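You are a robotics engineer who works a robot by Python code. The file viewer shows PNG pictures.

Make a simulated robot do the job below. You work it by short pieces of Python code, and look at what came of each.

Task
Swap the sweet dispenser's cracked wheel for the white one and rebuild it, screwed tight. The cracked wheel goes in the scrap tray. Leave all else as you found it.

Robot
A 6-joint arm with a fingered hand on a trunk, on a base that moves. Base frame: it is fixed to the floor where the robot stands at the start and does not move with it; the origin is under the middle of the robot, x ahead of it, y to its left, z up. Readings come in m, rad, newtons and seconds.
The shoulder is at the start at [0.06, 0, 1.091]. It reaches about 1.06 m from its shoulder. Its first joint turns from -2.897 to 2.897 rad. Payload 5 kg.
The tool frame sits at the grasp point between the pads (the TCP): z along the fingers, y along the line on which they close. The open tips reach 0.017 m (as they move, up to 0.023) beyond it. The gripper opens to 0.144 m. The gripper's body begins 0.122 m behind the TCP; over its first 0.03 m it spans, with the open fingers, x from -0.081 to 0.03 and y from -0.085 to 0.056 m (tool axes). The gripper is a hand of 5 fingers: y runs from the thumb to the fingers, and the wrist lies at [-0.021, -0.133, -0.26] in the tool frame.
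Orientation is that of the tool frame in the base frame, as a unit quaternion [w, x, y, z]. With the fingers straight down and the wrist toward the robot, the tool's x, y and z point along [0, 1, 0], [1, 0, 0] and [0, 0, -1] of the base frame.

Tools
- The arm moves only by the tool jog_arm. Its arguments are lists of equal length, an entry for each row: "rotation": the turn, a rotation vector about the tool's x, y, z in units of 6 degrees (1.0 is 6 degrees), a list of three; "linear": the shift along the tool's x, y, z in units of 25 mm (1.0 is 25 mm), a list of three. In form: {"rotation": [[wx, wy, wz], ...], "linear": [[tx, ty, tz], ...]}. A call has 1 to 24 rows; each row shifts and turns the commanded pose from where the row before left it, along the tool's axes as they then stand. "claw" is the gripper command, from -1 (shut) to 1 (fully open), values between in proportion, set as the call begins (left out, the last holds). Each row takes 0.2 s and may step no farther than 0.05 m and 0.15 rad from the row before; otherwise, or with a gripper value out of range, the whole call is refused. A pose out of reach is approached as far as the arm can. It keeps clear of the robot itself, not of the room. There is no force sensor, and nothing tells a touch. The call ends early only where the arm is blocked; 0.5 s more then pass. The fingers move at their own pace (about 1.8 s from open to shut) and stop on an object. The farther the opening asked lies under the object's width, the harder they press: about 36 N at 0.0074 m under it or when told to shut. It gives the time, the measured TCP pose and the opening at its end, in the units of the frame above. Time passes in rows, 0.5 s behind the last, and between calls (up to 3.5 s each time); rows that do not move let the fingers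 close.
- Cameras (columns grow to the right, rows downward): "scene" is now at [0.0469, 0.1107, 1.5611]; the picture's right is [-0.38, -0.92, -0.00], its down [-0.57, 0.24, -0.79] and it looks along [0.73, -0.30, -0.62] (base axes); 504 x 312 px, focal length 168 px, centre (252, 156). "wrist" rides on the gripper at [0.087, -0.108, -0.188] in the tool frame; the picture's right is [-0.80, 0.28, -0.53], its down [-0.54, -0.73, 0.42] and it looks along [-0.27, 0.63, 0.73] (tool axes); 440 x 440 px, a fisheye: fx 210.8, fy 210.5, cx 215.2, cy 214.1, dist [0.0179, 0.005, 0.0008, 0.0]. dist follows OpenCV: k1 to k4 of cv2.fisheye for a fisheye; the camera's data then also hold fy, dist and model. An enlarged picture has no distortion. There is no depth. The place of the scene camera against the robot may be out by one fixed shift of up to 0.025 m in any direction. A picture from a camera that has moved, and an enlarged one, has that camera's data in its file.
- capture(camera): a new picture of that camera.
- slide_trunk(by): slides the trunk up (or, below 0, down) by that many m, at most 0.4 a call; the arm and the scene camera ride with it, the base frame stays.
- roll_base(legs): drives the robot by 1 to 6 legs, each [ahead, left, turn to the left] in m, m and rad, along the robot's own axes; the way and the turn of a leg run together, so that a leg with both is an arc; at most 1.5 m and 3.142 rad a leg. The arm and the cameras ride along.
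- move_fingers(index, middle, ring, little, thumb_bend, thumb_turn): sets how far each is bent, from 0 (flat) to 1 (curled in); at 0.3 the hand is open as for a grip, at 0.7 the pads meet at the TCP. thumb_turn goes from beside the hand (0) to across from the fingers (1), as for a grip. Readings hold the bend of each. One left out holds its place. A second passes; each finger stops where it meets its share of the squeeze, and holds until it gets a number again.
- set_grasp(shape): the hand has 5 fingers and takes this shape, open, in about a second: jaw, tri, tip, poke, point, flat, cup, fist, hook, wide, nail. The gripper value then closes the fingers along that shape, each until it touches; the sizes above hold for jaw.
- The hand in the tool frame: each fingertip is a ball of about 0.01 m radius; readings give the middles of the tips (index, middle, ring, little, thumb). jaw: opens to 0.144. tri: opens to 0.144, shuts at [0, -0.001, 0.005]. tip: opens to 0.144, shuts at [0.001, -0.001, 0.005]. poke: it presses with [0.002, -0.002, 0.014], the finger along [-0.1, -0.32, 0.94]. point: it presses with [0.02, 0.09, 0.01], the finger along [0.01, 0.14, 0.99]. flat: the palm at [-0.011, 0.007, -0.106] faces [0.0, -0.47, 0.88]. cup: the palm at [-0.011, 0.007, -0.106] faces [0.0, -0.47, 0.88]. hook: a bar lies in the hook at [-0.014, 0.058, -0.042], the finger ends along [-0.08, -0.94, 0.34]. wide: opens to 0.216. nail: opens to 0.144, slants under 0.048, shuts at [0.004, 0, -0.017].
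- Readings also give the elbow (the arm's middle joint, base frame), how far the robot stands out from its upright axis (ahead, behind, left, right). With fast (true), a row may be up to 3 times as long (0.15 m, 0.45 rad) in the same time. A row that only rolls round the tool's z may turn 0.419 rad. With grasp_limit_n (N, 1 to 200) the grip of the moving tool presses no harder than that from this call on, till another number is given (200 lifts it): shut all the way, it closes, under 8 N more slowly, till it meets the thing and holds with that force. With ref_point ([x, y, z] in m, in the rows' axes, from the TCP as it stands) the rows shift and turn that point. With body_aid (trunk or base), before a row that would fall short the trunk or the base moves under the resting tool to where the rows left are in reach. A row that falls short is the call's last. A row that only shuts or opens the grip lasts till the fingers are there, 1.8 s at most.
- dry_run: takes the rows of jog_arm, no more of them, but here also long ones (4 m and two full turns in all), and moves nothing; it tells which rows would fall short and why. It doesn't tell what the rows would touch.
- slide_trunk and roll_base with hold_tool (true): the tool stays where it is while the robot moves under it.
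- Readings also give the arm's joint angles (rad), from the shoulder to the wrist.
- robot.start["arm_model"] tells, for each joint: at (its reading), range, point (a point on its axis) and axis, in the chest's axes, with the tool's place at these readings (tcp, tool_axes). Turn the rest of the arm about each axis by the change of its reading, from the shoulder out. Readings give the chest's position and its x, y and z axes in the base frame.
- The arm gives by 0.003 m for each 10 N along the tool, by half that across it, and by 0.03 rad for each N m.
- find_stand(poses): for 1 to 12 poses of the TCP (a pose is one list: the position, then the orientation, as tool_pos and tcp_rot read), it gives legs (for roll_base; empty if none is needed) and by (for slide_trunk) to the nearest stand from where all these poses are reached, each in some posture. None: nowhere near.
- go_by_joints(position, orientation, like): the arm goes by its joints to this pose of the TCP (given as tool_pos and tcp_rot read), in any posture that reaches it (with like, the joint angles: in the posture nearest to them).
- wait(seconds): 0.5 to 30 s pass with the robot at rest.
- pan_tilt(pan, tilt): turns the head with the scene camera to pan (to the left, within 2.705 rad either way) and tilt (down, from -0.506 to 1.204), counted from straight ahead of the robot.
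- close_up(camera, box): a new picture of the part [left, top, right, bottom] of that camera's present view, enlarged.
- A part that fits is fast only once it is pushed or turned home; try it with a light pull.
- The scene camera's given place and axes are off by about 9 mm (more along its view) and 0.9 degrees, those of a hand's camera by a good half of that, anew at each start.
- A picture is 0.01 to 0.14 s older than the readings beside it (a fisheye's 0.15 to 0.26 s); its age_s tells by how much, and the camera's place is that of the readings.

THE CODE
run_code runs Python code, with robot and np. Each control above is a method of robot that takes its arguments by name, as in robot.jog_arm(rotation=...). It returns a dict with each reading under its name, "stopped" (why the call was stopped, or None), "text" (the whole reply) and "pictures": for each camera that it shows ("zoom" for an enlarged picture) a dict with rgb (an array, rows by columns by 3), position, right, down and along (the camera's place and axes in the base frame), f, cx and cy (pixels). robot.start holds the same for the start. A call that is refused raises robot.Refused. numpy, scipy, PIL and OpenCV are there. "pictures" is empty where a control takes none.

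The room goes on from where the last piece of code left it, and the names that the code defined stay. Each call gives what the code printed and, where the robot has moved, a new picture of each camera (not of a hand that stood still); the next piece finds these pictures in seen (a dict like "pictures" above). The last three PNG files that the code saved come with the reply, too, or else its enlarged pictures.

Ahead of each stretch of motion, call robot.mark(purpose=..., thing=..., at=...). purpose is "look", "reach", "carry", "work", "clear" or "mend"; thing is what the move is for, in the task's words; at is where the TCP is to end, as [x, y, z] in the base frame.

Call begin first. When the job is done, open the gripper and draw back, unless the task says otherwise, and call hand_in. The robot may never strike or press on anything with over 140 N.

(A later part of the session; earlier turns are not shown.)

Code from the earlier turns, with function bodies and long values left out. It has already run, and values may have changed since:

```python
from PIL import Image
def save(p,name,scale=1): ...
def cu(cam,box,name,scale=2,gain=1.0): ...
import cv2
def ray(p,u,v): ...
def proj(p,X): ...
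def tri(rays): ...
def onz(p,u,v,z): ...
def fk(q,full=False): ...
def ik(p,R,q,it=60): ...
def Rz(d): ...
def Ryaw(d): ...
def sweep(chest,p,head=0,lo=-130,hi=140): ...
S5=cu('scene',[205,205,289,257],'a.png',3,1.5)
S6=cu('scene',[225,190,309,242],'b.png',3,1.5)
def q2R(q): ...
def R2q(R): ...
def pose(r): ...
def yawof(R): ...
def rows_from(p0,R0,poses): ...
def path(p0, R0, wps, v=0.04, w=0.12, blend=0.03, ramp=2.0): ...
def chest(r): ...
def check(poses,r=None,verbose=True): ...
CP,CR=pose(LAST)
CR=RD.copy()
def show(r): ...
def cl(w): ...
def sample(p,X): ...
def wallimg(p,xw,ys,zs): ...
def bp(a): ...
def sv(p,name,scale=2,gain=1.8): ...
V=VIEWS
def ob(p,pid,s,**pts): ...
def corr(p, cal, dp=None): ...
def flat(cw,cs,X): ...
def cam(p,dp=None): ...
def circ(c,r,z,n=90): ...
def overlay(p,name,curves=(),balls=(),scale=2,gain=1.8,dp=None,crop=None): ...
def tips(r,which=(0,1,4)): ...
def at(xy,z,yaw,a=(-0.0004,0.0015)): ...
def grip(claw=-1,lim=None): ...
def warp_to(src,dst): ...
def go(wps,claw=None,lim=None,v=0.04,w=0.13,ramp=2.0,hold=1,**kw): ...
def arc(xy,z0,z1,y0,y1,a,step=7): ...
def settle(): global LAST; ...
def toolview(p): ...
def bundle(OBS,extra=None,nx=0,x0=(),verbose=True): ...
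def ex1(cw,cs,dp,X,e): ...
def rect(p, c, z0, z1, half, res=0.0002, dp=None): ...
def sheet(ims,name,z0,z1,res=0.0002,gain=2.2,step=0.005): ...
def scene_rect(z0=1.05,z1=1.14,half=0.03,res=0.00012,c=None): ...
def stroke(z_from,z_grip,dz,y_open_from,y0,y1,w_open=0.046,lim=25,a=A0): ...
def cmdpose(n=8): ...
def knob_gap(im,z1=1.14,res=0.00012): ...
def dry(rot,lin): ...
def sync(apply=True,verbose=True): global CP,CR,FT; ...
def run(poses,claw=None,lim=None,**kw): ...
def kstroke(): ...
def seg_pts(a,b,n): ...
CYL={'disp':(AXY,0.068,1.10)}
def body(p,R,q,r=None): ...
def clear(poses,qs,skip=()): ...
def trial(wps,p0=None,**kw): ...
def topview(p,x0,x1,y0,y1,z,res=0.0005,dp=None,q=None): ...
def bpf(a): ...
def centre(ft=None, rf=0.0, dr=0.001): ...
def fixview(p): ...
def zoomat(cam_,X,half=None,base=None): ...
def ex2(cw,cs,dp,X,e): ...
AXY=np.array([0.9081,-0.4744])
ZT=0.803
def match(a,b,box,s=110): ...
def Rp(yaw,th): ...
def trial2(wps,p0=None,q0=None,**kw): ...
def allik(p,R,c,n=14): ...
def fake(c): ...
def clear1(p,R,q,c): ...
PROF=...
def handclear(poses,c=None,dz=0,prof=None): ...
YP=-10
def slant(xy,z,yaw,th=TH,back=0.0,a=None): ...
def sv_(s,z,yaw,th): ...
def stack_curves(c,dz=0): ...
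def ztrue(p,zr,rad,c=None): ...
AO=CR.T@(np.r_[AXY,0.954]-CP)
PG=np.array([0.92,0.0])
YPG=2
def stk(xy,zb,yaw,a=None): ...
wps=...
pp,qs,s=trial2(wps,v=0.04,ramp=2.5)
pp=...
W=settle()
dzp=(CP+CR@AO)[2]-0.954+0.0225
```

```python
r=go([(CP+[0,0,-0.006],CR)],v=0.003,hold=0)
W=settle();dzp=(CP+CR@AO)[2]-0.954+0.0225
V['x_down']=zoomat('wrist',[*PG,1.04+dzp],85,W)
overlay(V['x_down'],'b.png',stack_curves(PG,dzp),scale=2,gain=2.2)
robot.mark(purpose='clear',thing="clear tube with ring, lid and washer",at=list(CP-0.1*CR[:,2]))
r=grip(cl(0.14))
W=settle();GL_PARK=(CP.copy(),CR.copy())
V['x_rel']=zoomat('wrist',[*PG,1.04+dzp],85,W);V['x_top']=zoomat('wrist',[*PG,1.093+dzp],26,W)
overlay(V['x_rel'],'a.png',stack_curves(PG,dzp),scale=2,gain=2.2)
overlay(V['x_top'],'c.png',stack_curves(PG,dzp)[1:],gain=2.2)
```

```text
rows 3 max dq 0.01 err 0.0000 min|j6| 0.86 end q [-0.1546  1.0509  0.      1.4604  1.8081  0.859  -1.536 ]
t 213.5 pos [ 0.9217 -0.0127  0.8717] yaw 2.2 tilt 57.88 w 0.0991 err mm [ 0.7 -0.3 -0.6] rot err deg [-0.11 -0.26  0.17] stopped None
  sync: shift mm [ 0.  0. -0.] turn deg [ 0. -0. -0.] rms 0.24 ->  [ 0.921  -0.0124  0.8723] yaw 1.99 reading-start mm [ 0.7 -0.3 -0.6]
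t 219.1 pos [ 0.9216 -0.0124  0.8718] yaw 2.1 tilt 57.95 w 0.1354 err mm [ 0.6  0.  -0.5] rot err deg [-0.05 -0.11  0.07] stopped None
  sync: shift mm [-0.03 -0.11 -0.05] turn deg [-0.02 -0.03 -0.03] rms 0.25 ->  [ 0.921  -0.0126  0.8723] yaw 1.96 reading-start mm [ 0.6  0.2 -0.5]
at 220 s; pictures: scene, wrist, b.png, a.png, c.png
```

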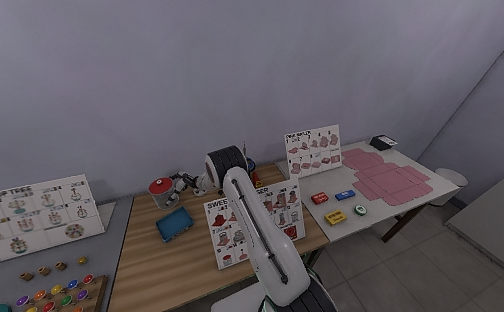

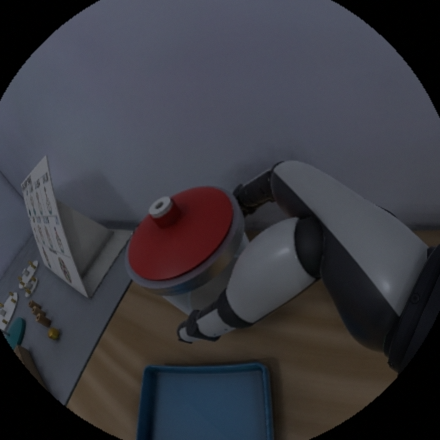

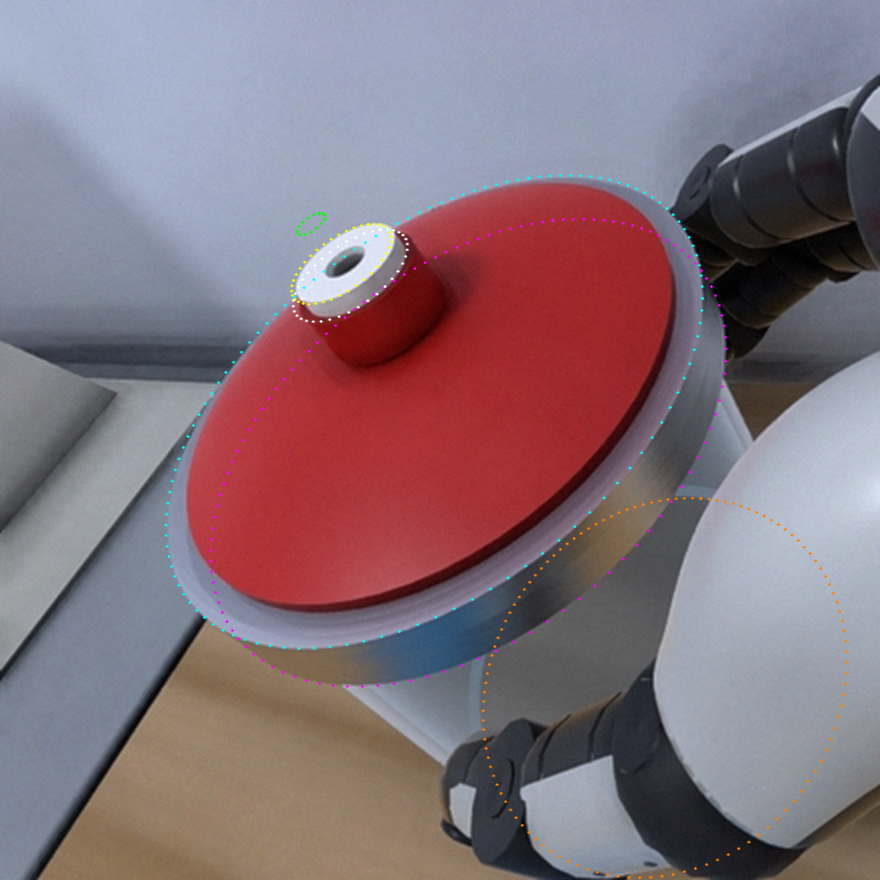

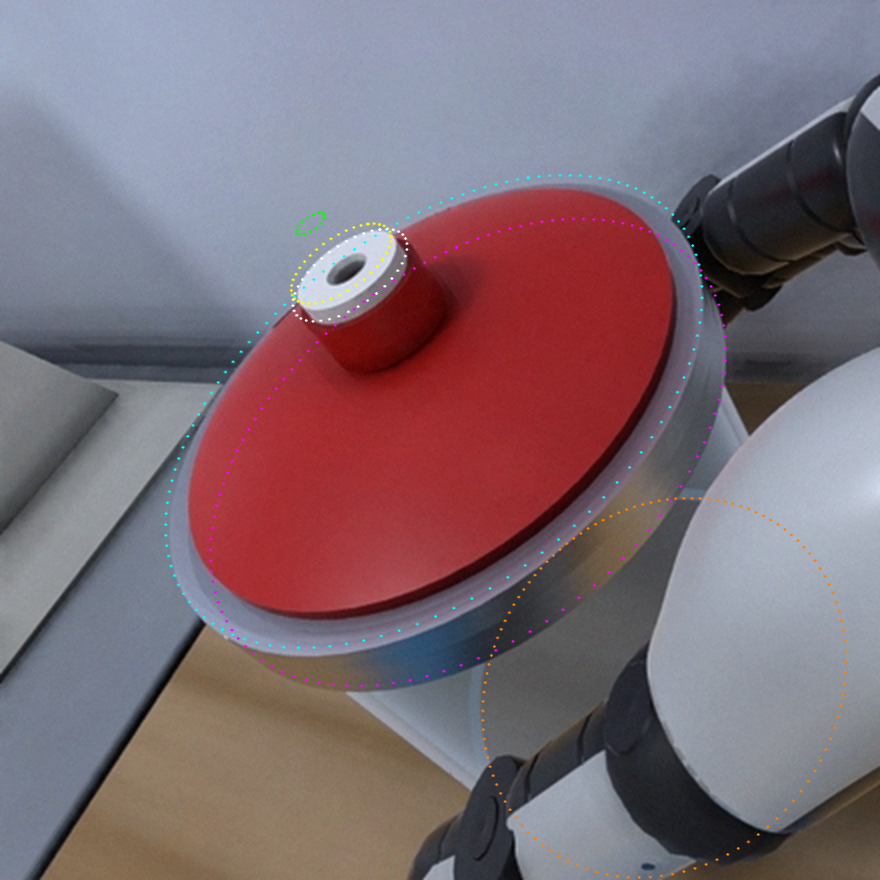

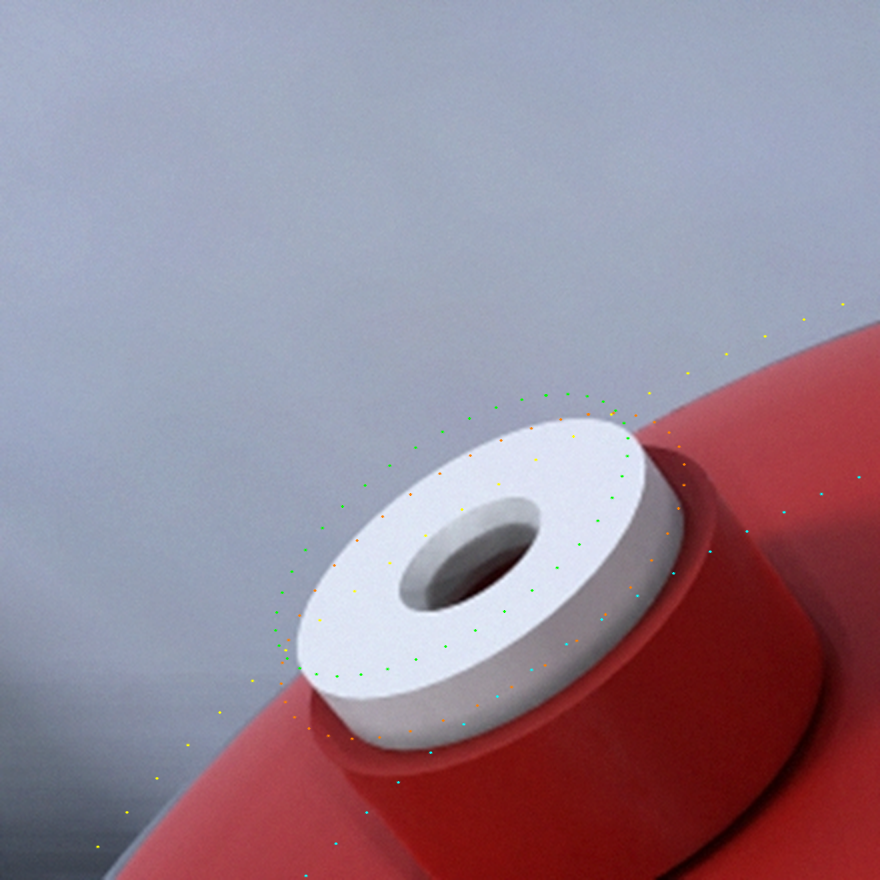

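```python
ZT=0.801
CYL['stack']=(PG,0.0625,0.965);CYL['disp']=(AXY,0.068,0.97);CYL['rod']=(AXY,0.007,1.105)
wps=[(CP-0.075*CR[:,2],CR,0.03),(np.array([0.90,-0.15,1.0]),Rp(-5,42)),(np.array([0.89,-0.28,1.12]),Rp(-25,12)),(np.array([0.895,-0.40,1.15]),Rp(-50,0)),at(AXY,1.14,-75,(0,0))]
pp,qs,s=trial2(wps,v=0.04,w=0.13);print(s,clear(pp,qs))
print(handclear(pp[:8],PG,ZT-0.9315,PROF[1:-1]))
```

```text
rows 19 dq 0.56 err 0.0000 j6 0.36 {'card': 0.059, 'wall': 0.028, 'disp': 0.097, 'stack': 0.022, 'rod': 0.104}
[(8, 1, 31), (17, 1, 29), (28, 0, 28), (43, 0, 32), (70, 0, 39), (102, 0, 45), (138, 0, 46), (171, 12, 47)]
at 220 s; pictures: none, as the robot has not moved
```

```python
wps=[(CP-0.075*CR[:,2],CR,0.03),(np.array([0.90,-0.15,1.03]),Rp(4,42)),(np.array([0.89,-0.28,1.16]),Rp(0,12)),(np.array([0.895,-0.41,1.18]),Rp(-25,0)),at(AXY,1.14,-75,(0,0))]
pp,qs,s=trial2(wps,v=0.04,w=0.13);print(s,clear(pp,qs))
mx=check(pp)[0];assert mx<0.35
robot.mark(purpose='reach',thing="centre rod",at=[*AXY,1.05])
r=run(pp[:5]);r=run(pp[5:],claw=cl(0.04))
W=settle();V['y_full']=W
V['y_rod']=zoomat('wrist',[*AXY,1.03],55,W)
overlay(V['y_rod'],'a.png',[circ(AXY,0.003,1.1035,16),circ(AXY,0.05,0.955,90)],scale=2.5,gain=2.2)
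sheet([rect(V['y_rod'],AXY,0.93,1.13,0.04,0.0002)],'b.png',0.93,1.13,0.0002)
```

```text
rows 23 dq 0.24 err 0.0000 j6 0.68 {'card': 0.059, 'wall': 0.028, 'disp': 0.096, 'stack': 0.022, 'rod': 0.104}
rows 23 max dq 0.24 err 0.0000 min|j6| 0.68 end q [ 0.0156  0.6226  0.      1.0998 -1.0917  1.5229  0.9946]
t 221.1 pos [ 0.9078 -0.1153  0.9735] yaw 3.0 tilt 49.76 w 0.1354 err mm [-3.6 -1.6  1.4] rot err deg [-0.09  0.21  0.  ] stopped None
  sync: shift mm [-0.01  0.18  0.01] turn deg [0.01 0.02 0.02] rms 0.27 ->  [ 0.9114 -0.1135  0.9721] yaw 3.02 reading-start mm [-3.6 -1.8  1.4]
t 225.6 pos [ 0.9087 -0.4733  1.1401] yaw -74.9 tilt 0.26 w 0.0384 err mm [0.6 1.1 0.1] rot err deg [-0.14  0.21  0.06] stopped None
  sync: shift mm [ 0.05 -0.08  0.08] turn deg [-0.    0.04  0.02] rms 0.22 ->  [ 0.9082 -0.4745  1.1401] yaw -74.98 reading-start mm [0.5 1.2 0. ]
at 226 s; pictures: scene, wrist, a.png, b.png
```

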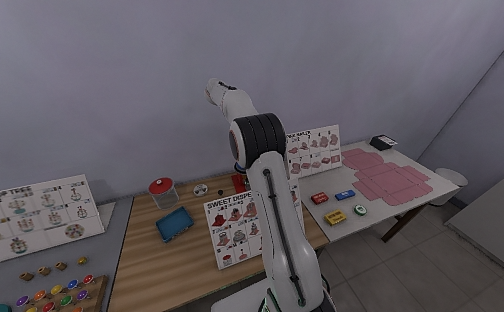

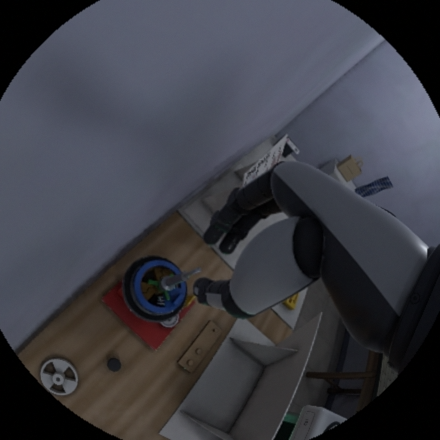

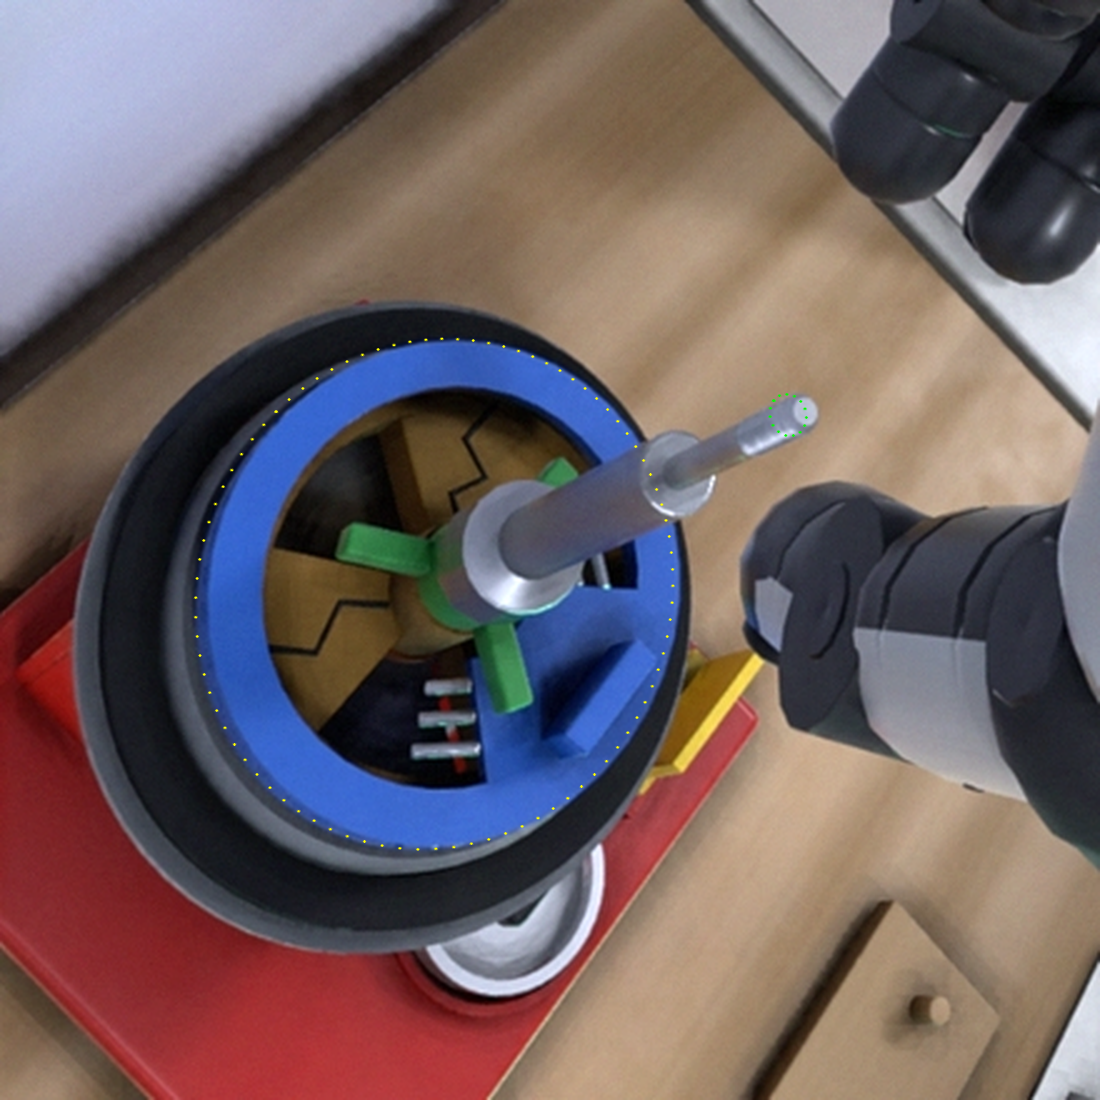

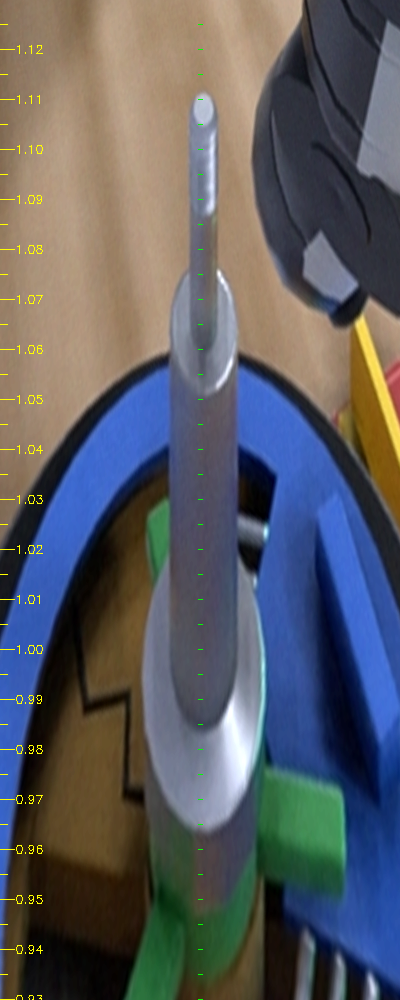

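```python
V['y_blue']=zoomat('wrist',[*AXY,0.955],36,W)
r=robot.set_grasp(shape='tip');LAST=r;print(r['fingertips']);sync()
r=go([(*at(AXY,1.052,-75,(0,0)),0.018)],claw=cl(0.034),hold=0)
W=settle();sync();print(FT)
V['z_open']=zoomat('wrist',[*AXY,1.04],55,W)
overlay(V['z_open'],'a.png',[circ(AXY,0.002,1.105,16),circ(AXY,0.007,1.063,30),circ(AXY,0.012,0.992,40),circ(AXY,0.05,0.955,90)],[(CP+CR@FT[i],0.0087) for i in(0,4)],scale=2.5,gain=2.2)
sv(V['y_blue'],'b.png',2.5,2.2)
```

```text
[[0.0001, 0.0795, 0.0057], [-0.0127, -0.0061, -0.0614], [-0.0363, -0.0108, -0.0792], [-0.0506, -0.0123, -0.0878], [0.0001, -0.0821, 0.0032]]
  sync: shift mm [-0.11 -0.01 -0.05] turn deg [ 0.01 -0.   -0.01] rms 0.25 ->  [ 0.908  -0.4745  1.14  ] yaw -74.99 reading-start mm [0.7 1.3 0.2]
rows 6 max dq 0.04 err 0.0000 min|j6| 1.34 end q [ 0.0132  0.6649  0.      1.2477 -1.0687  1.3368  1.1916]
t 230.2 pos [ 0.9068 -0.4731  1.0537] yaw -74.9 tilt 0.26 w 0.0396 err mm [-1.3  1.3  1.7] rot err deg [-0.14  0.21  0.06] stopped None
  sync: shift mm [ 0.07 -0.06  0.08] turn deg [ 0.01 -0.02  0.02] rms 0.23 ->  [ 0.9082 -0.4745  1.0521] yaw -74.98 reading-start mm [-1.4  1.4  1.6]
  sync: shift mm [-0.02  0.03  0.  ] turn deg [-0.    0.   -0.01] rms 0.22 ->  [ 0.9082 -0.4744  1.0521] yaw -74.99 reading-start mm [-1.4  1.3  1.9]
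[[-0.      0.026   0.0059]
 [-0.0121 -0.005  -0.0671]
 [-0.0358 -0.01   -0.0791]
 [-0.0508 -0.0121 -0.0871]
 [-0.0001 -0.0303  0.0039]]
at 231 s; pictures: scene, wrist, a.png, b.png
```

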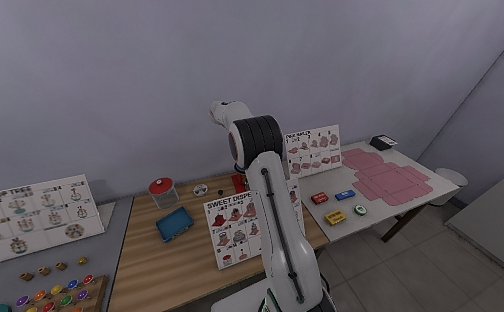

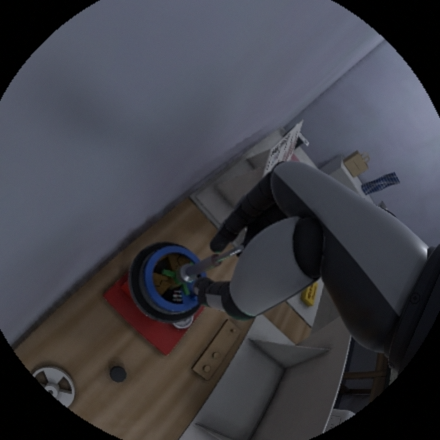

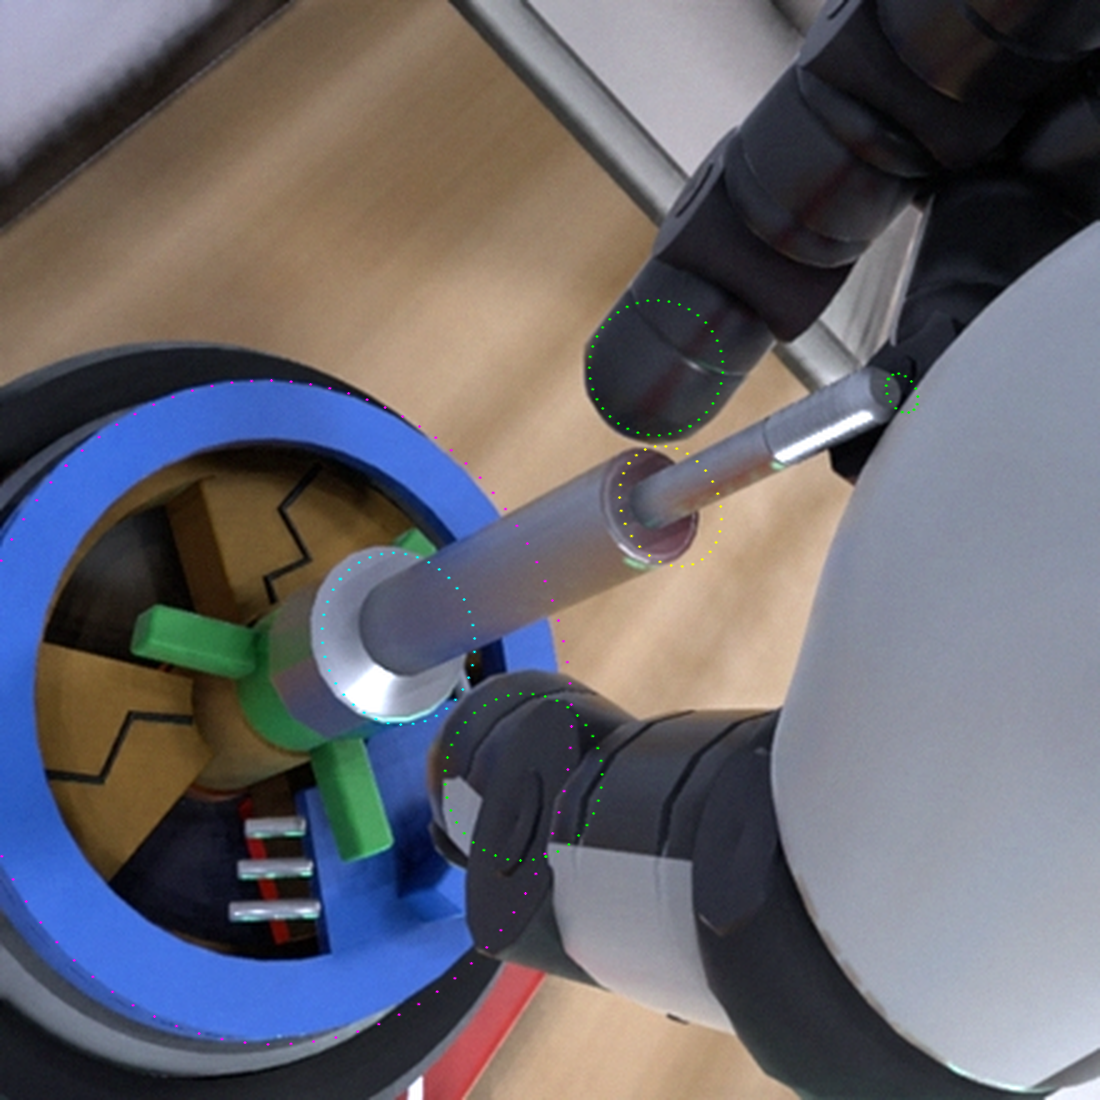

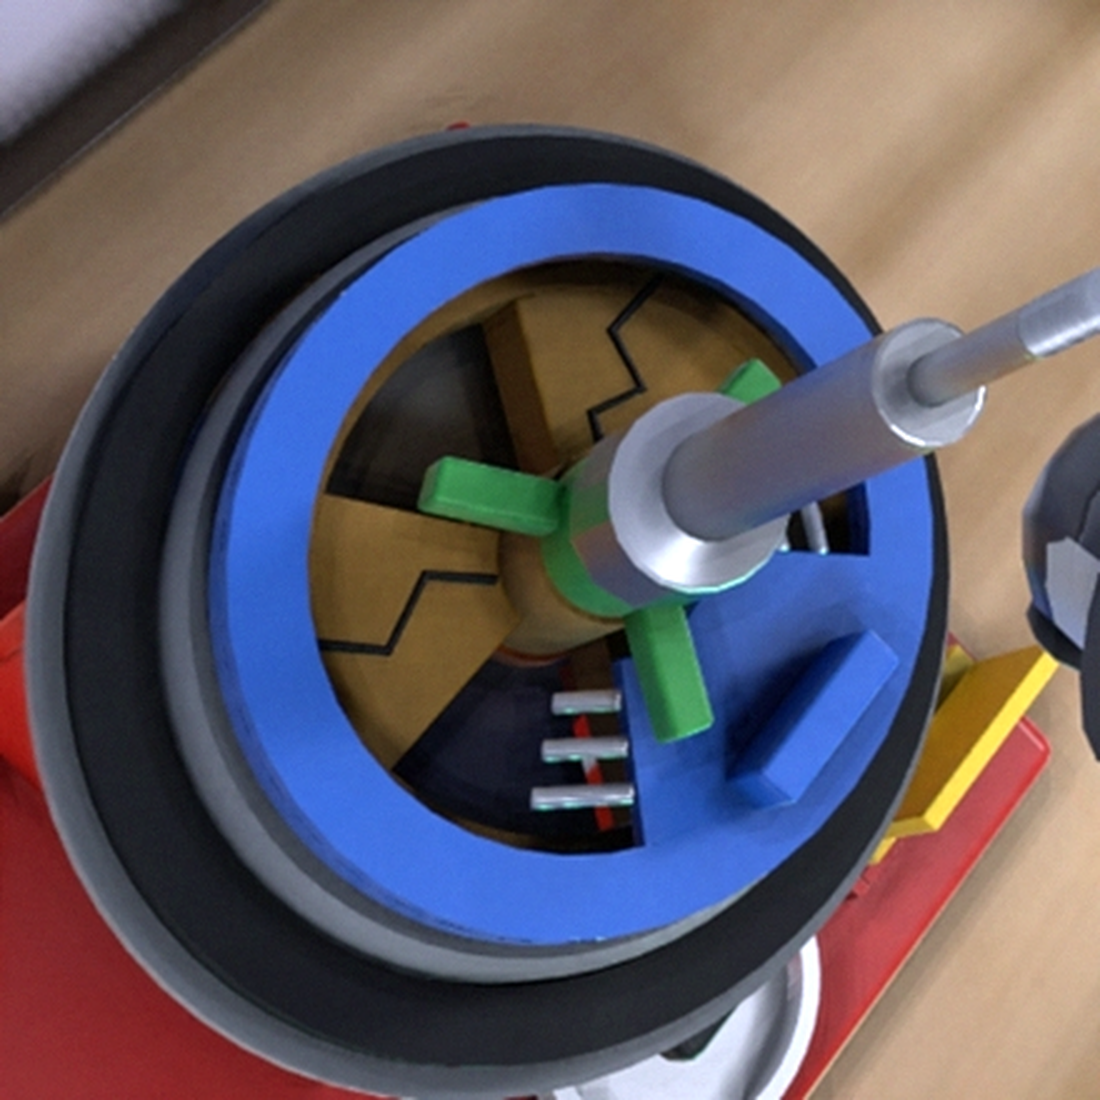

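```python
print(CYL, list(V.keys()))
print(LAST['bend'],LAST['width'],LAST['joint angles'])
p=robot.capture(camera='wrist')['pictures']['wrist']
z=zoomat('wrist',np.r_[AXY,1.06],70)
overlay(z,'a.png',[circ(AXY,0.003,1.105,16),circ(AXY,0.007,1.063,30),circ(AXY,0.007,1.0,30),circ(AXY,0.012,0.992,40)],scale=1.5)
s=zoomat('scene',np.r_[AXY,1.06])
sv(s,'b.png',1.5)
```

```text
{'disp': (array([ 0.9081, -0.4744]), 0.068, 0.97), 'stack': (array([0.92, 0.  ]), 0.0625, 0.965), 'rod': (array([ 0.9081, -0.4744]), 0.007, 1.105)} ['c_top', 'c_scene', 'c_hand', 'd_top', 'd_scene', 'd_base', 'd_wheel', 'd_block', 'e_open', 'e_shut', 'e_base', 'e_wheel', 'e_block', 'f_top', 'f_base', 'f_wheel', 'f_block', 'g_base', 'g_wheel', 'g_block', 'h_top', 'h_base', 'h_scene', 'h_wheel', 'h_tray', 'i_top', 'j_scene', 'j_top', 'k_park', 'k_wheel', 'k_block', 'k_disp', 'k_rel', 'l_open', 'l_shut', 'l_shut2', 'l_up', 'l_back', 'm_scene', 'm_open', 'n_scene', 'n_shut', 'o_scene', 'o_up', 'p0_scene', 'p_scene', 'p_shut', 'q_scene', 'q_up', 'r_full', 'r_scene', 'r_open', 'r_wheel', 'r_base', 'r_top', 's_scene', 's_shut', 's_top', 't_scene', 't_up', 't_top', 'u_scene', 'u_top', 'u_th', 'v_scene', 'v_up', 'v_top', 'w_up', 'w_scene', 'x_down', 'x_rel', 'x_top', 'y_full', 'y_rod', 'y_blue', 'z_open']
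[0.6, 0.93, 0.95, 0.96, 0.6, 1.0] 0.0336 [0.012, 0.661, 0.0, 1.251, -1.072, 1.337, 1.19]
at 231 s; pictures: a.png, b.png
```

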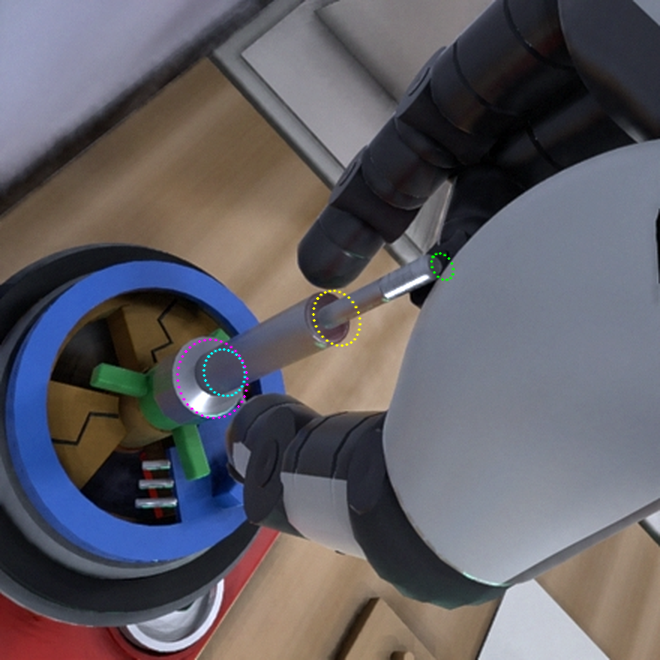

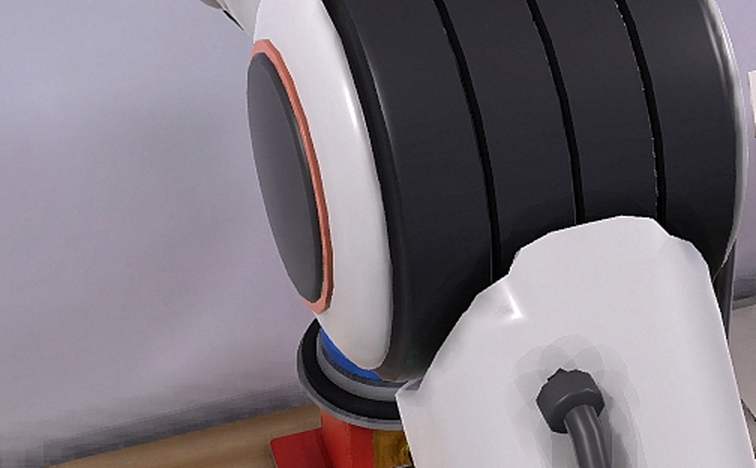

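```python
import os,glob
print(os.getcwd(),sorted(glob.glob('*.png'))[:100])
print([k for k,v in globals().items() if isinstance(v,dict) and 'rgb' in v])
print(LAST['head pan, tilt'])
sv(V['y_rod'],'a.png',1.6); sv(V['y_blue'],'b.png',1.6)
s=robot.capture(camera='scene')['pictures']['scene'];sv(s,'c.png',2,1.2)
```

```text
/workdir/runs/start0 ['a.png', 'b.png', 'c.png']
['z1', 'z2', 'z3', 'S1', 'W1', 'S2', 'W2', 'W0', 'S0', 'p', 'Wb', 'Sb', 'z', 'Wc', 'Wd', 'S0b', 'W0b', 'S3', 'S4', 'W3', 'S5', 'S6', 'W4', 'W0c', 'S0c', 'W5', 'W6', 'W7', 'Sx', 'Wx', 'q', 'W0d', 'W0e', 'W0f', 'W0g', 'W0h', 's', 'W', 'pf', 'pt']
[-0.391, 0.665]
at 231 s; pictures: a.png, b.png, c.png
```

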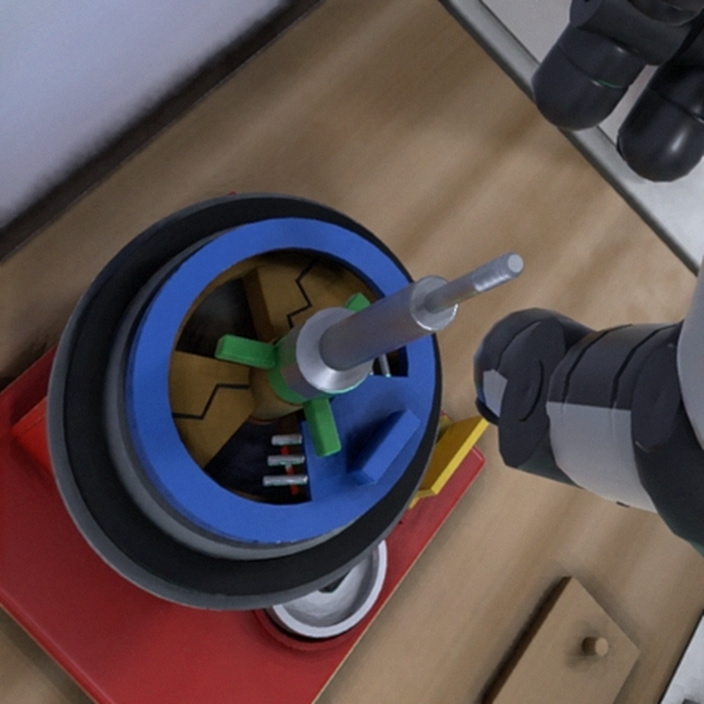

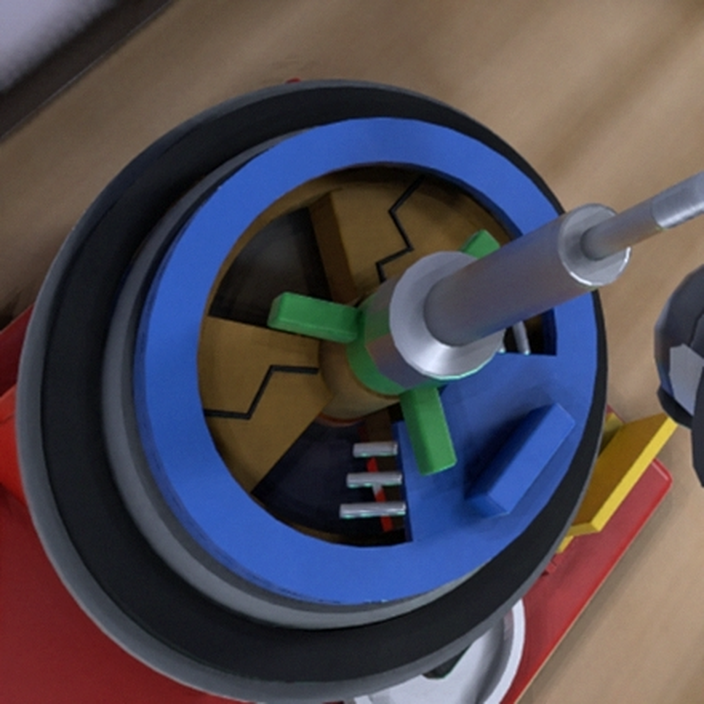

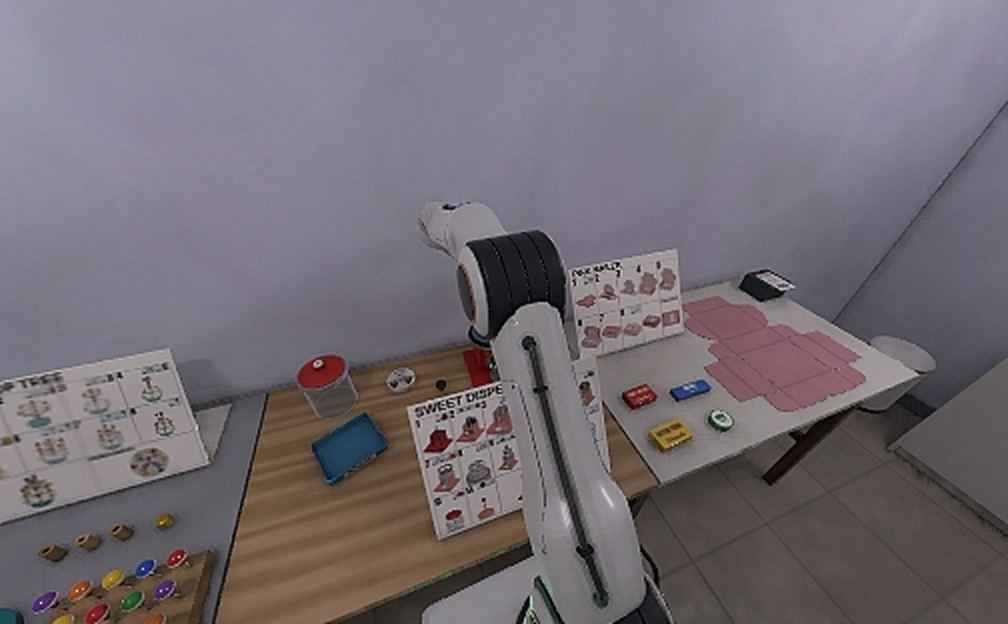

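```python
names=['z1', 'z2', 'z3', 'S1', 'W1', 'S2', 'W2', 'W0', 'S0', 'Wb', 'Sb', 'Wc', 'Wd', 'S0b', 'W0b', 'S3', 'S4', 'W3', 'S5', 'S6', 'W4', 'W0c', 'S0c', 'W5', 'W6', 'W7', 'Sx', 'Wx']
T=[]
for n in names:
    im=Image.fromarray(np.asarray(globals()[n]['rgb']).astype(np.uint8)).resize((220,160));a=np.array(im).copy();cv2.putText(a,n,(3,15),0,0.5,(255,255,0),1);T.append(a)
while len(T)%7:T.append(np.zeros_like(T[0]))
Image.fromarray(np.vstack([np.hstack(T[i:i+7]) for i in range(0,len(T),7)])).save('a.png')
```

```text
at 231 s; pictures: a.png
```

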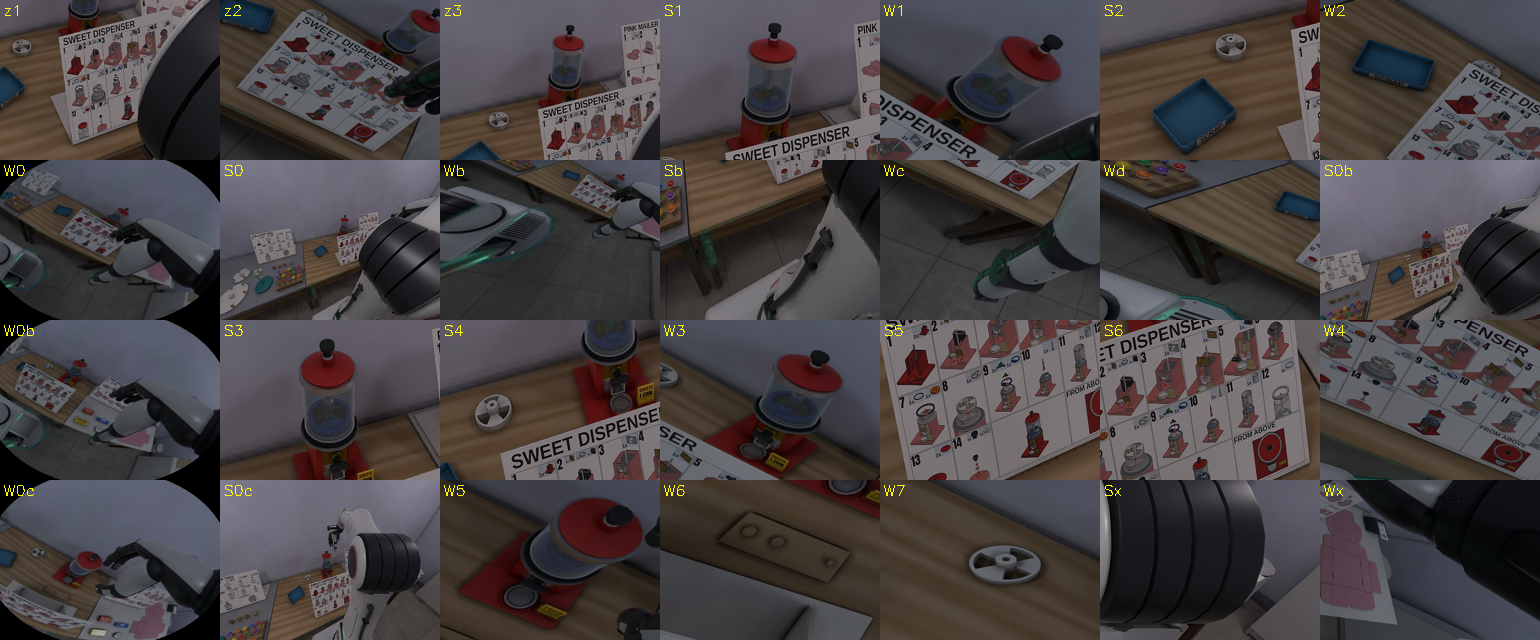

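```python
sv(S5,'a.png',3,1.7);sv(S6,'b.png',3,1.7);sv(V['k_block'],'c.png',2,1.8)
```

```text
at 231 s; pictures: a.png, b.png, c.png
```

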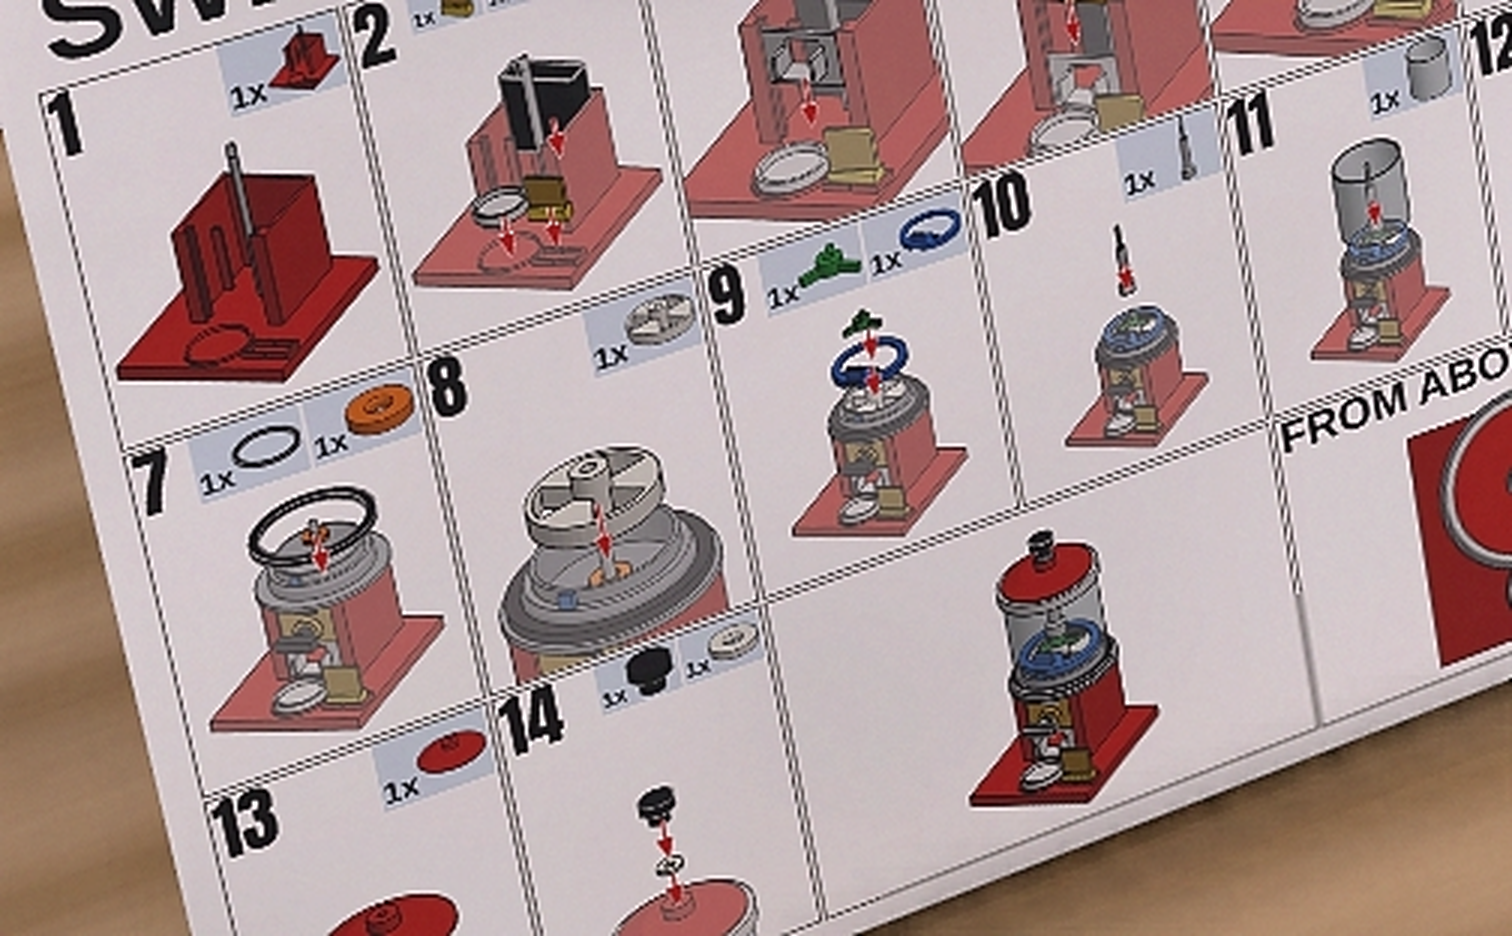

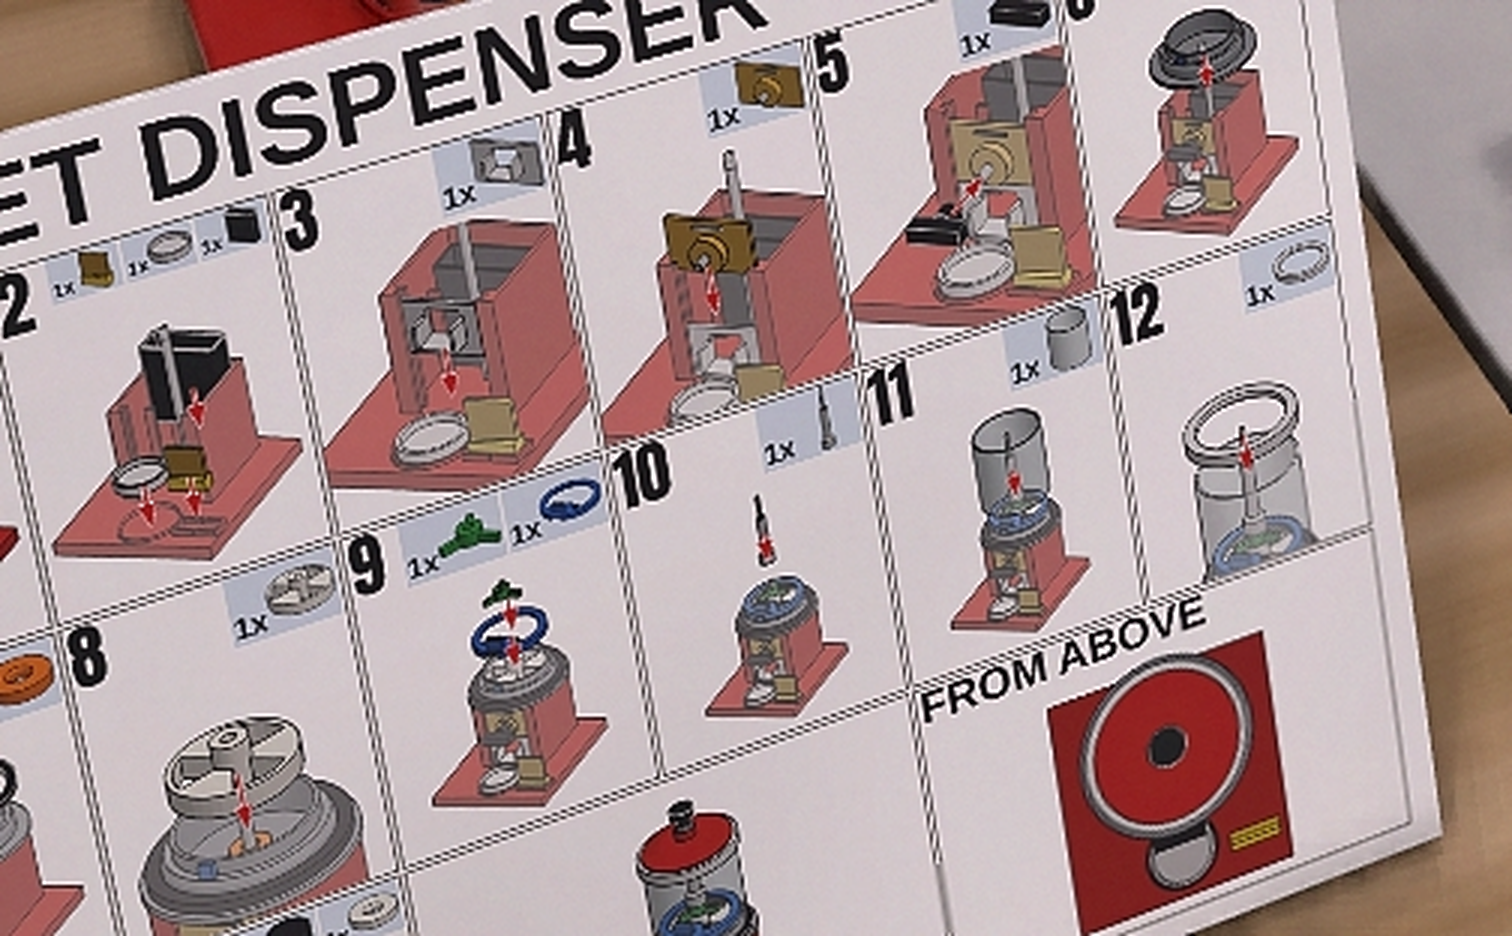

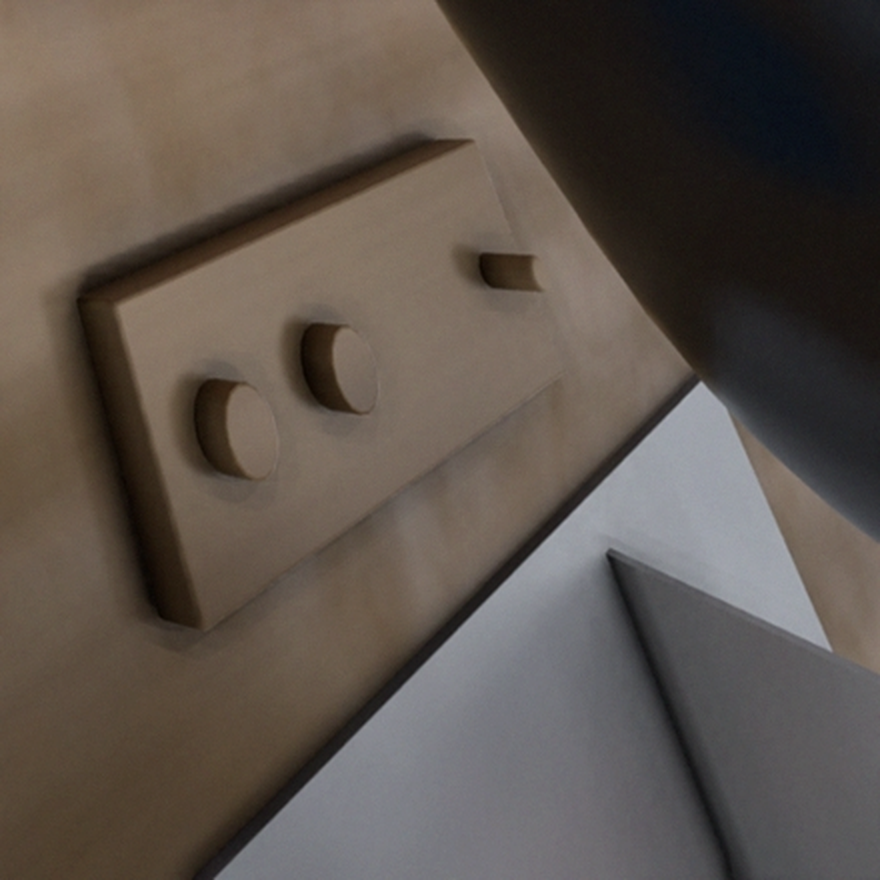

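```python
robot.mark(purpose='reach',thing='centre rod',at=[AXY[0],AXY[1],1.0545])
p,R=at(AXY,1.0545,-75,(0.0,0.0))
print(p,CP)
r=run([(p,R),(p,R)],claw=-1,lim=25)
W=settle();sync();print(FT,LAST['width'],LAST['bend'])
z=zoomat('wrist',np.r_[AXY,1.04],70);V['rod_g0']=z
overlay(z,'a.png',[circ(AXY,0.003,1.105,16),circ(AXY,0.007,1.063,30),circ(AXY,0.012,0.992,40)],scale=2)
V['rod_c0']=zoomat('wrist',np.r_[AXY,0.975],36);sv(V['rod_c0'],'b.png',2)
```

```text
[ 0.9081 -0.4744  1.0545] [ 0.9082 -0.4744  1.0521]
t 231.6 pos [ 0.9079 -0.4742  1.0556] yaw -74.9 tilt 0.26 w 0.0103 err mm [-0.2  0.2  1.1] rot err deg [-0.14  0.21  0.06] stopped None
  sync: shift mm [ 0.04 -0.03 -0.17] turn deg [ 0.01 -0.02  0.  ] rms 0.22 ->  [ 0.9081 -0.4744  1.0543] yaw -75.00 reading-start mm [-0.2  0.2  1.3]
  sync: shift mm [ 0.06 -0.   -0.  ] turn deg [-0.  0. -0.] rms 0.21 ->  [ 0.9082 -0.4744  1.0543] yaw -75.00 reading-start mm [-0.3 -0.1  0.8]
[[ 0.0018  0.0121  0.0061]
 [-0.0121 -0.006  -0.0709]
 [-0.036  -0.01   -0.0819]
 [-0.0509 -0.0121 -0.0909]
 [ 0.     -0.0168  0.0041]] 0.0081 [0.68, 0.95, 0.97, 0.98, 0.67, 1.0]
at 232 s; pictures: scene, wrist, a.png, b.png
```

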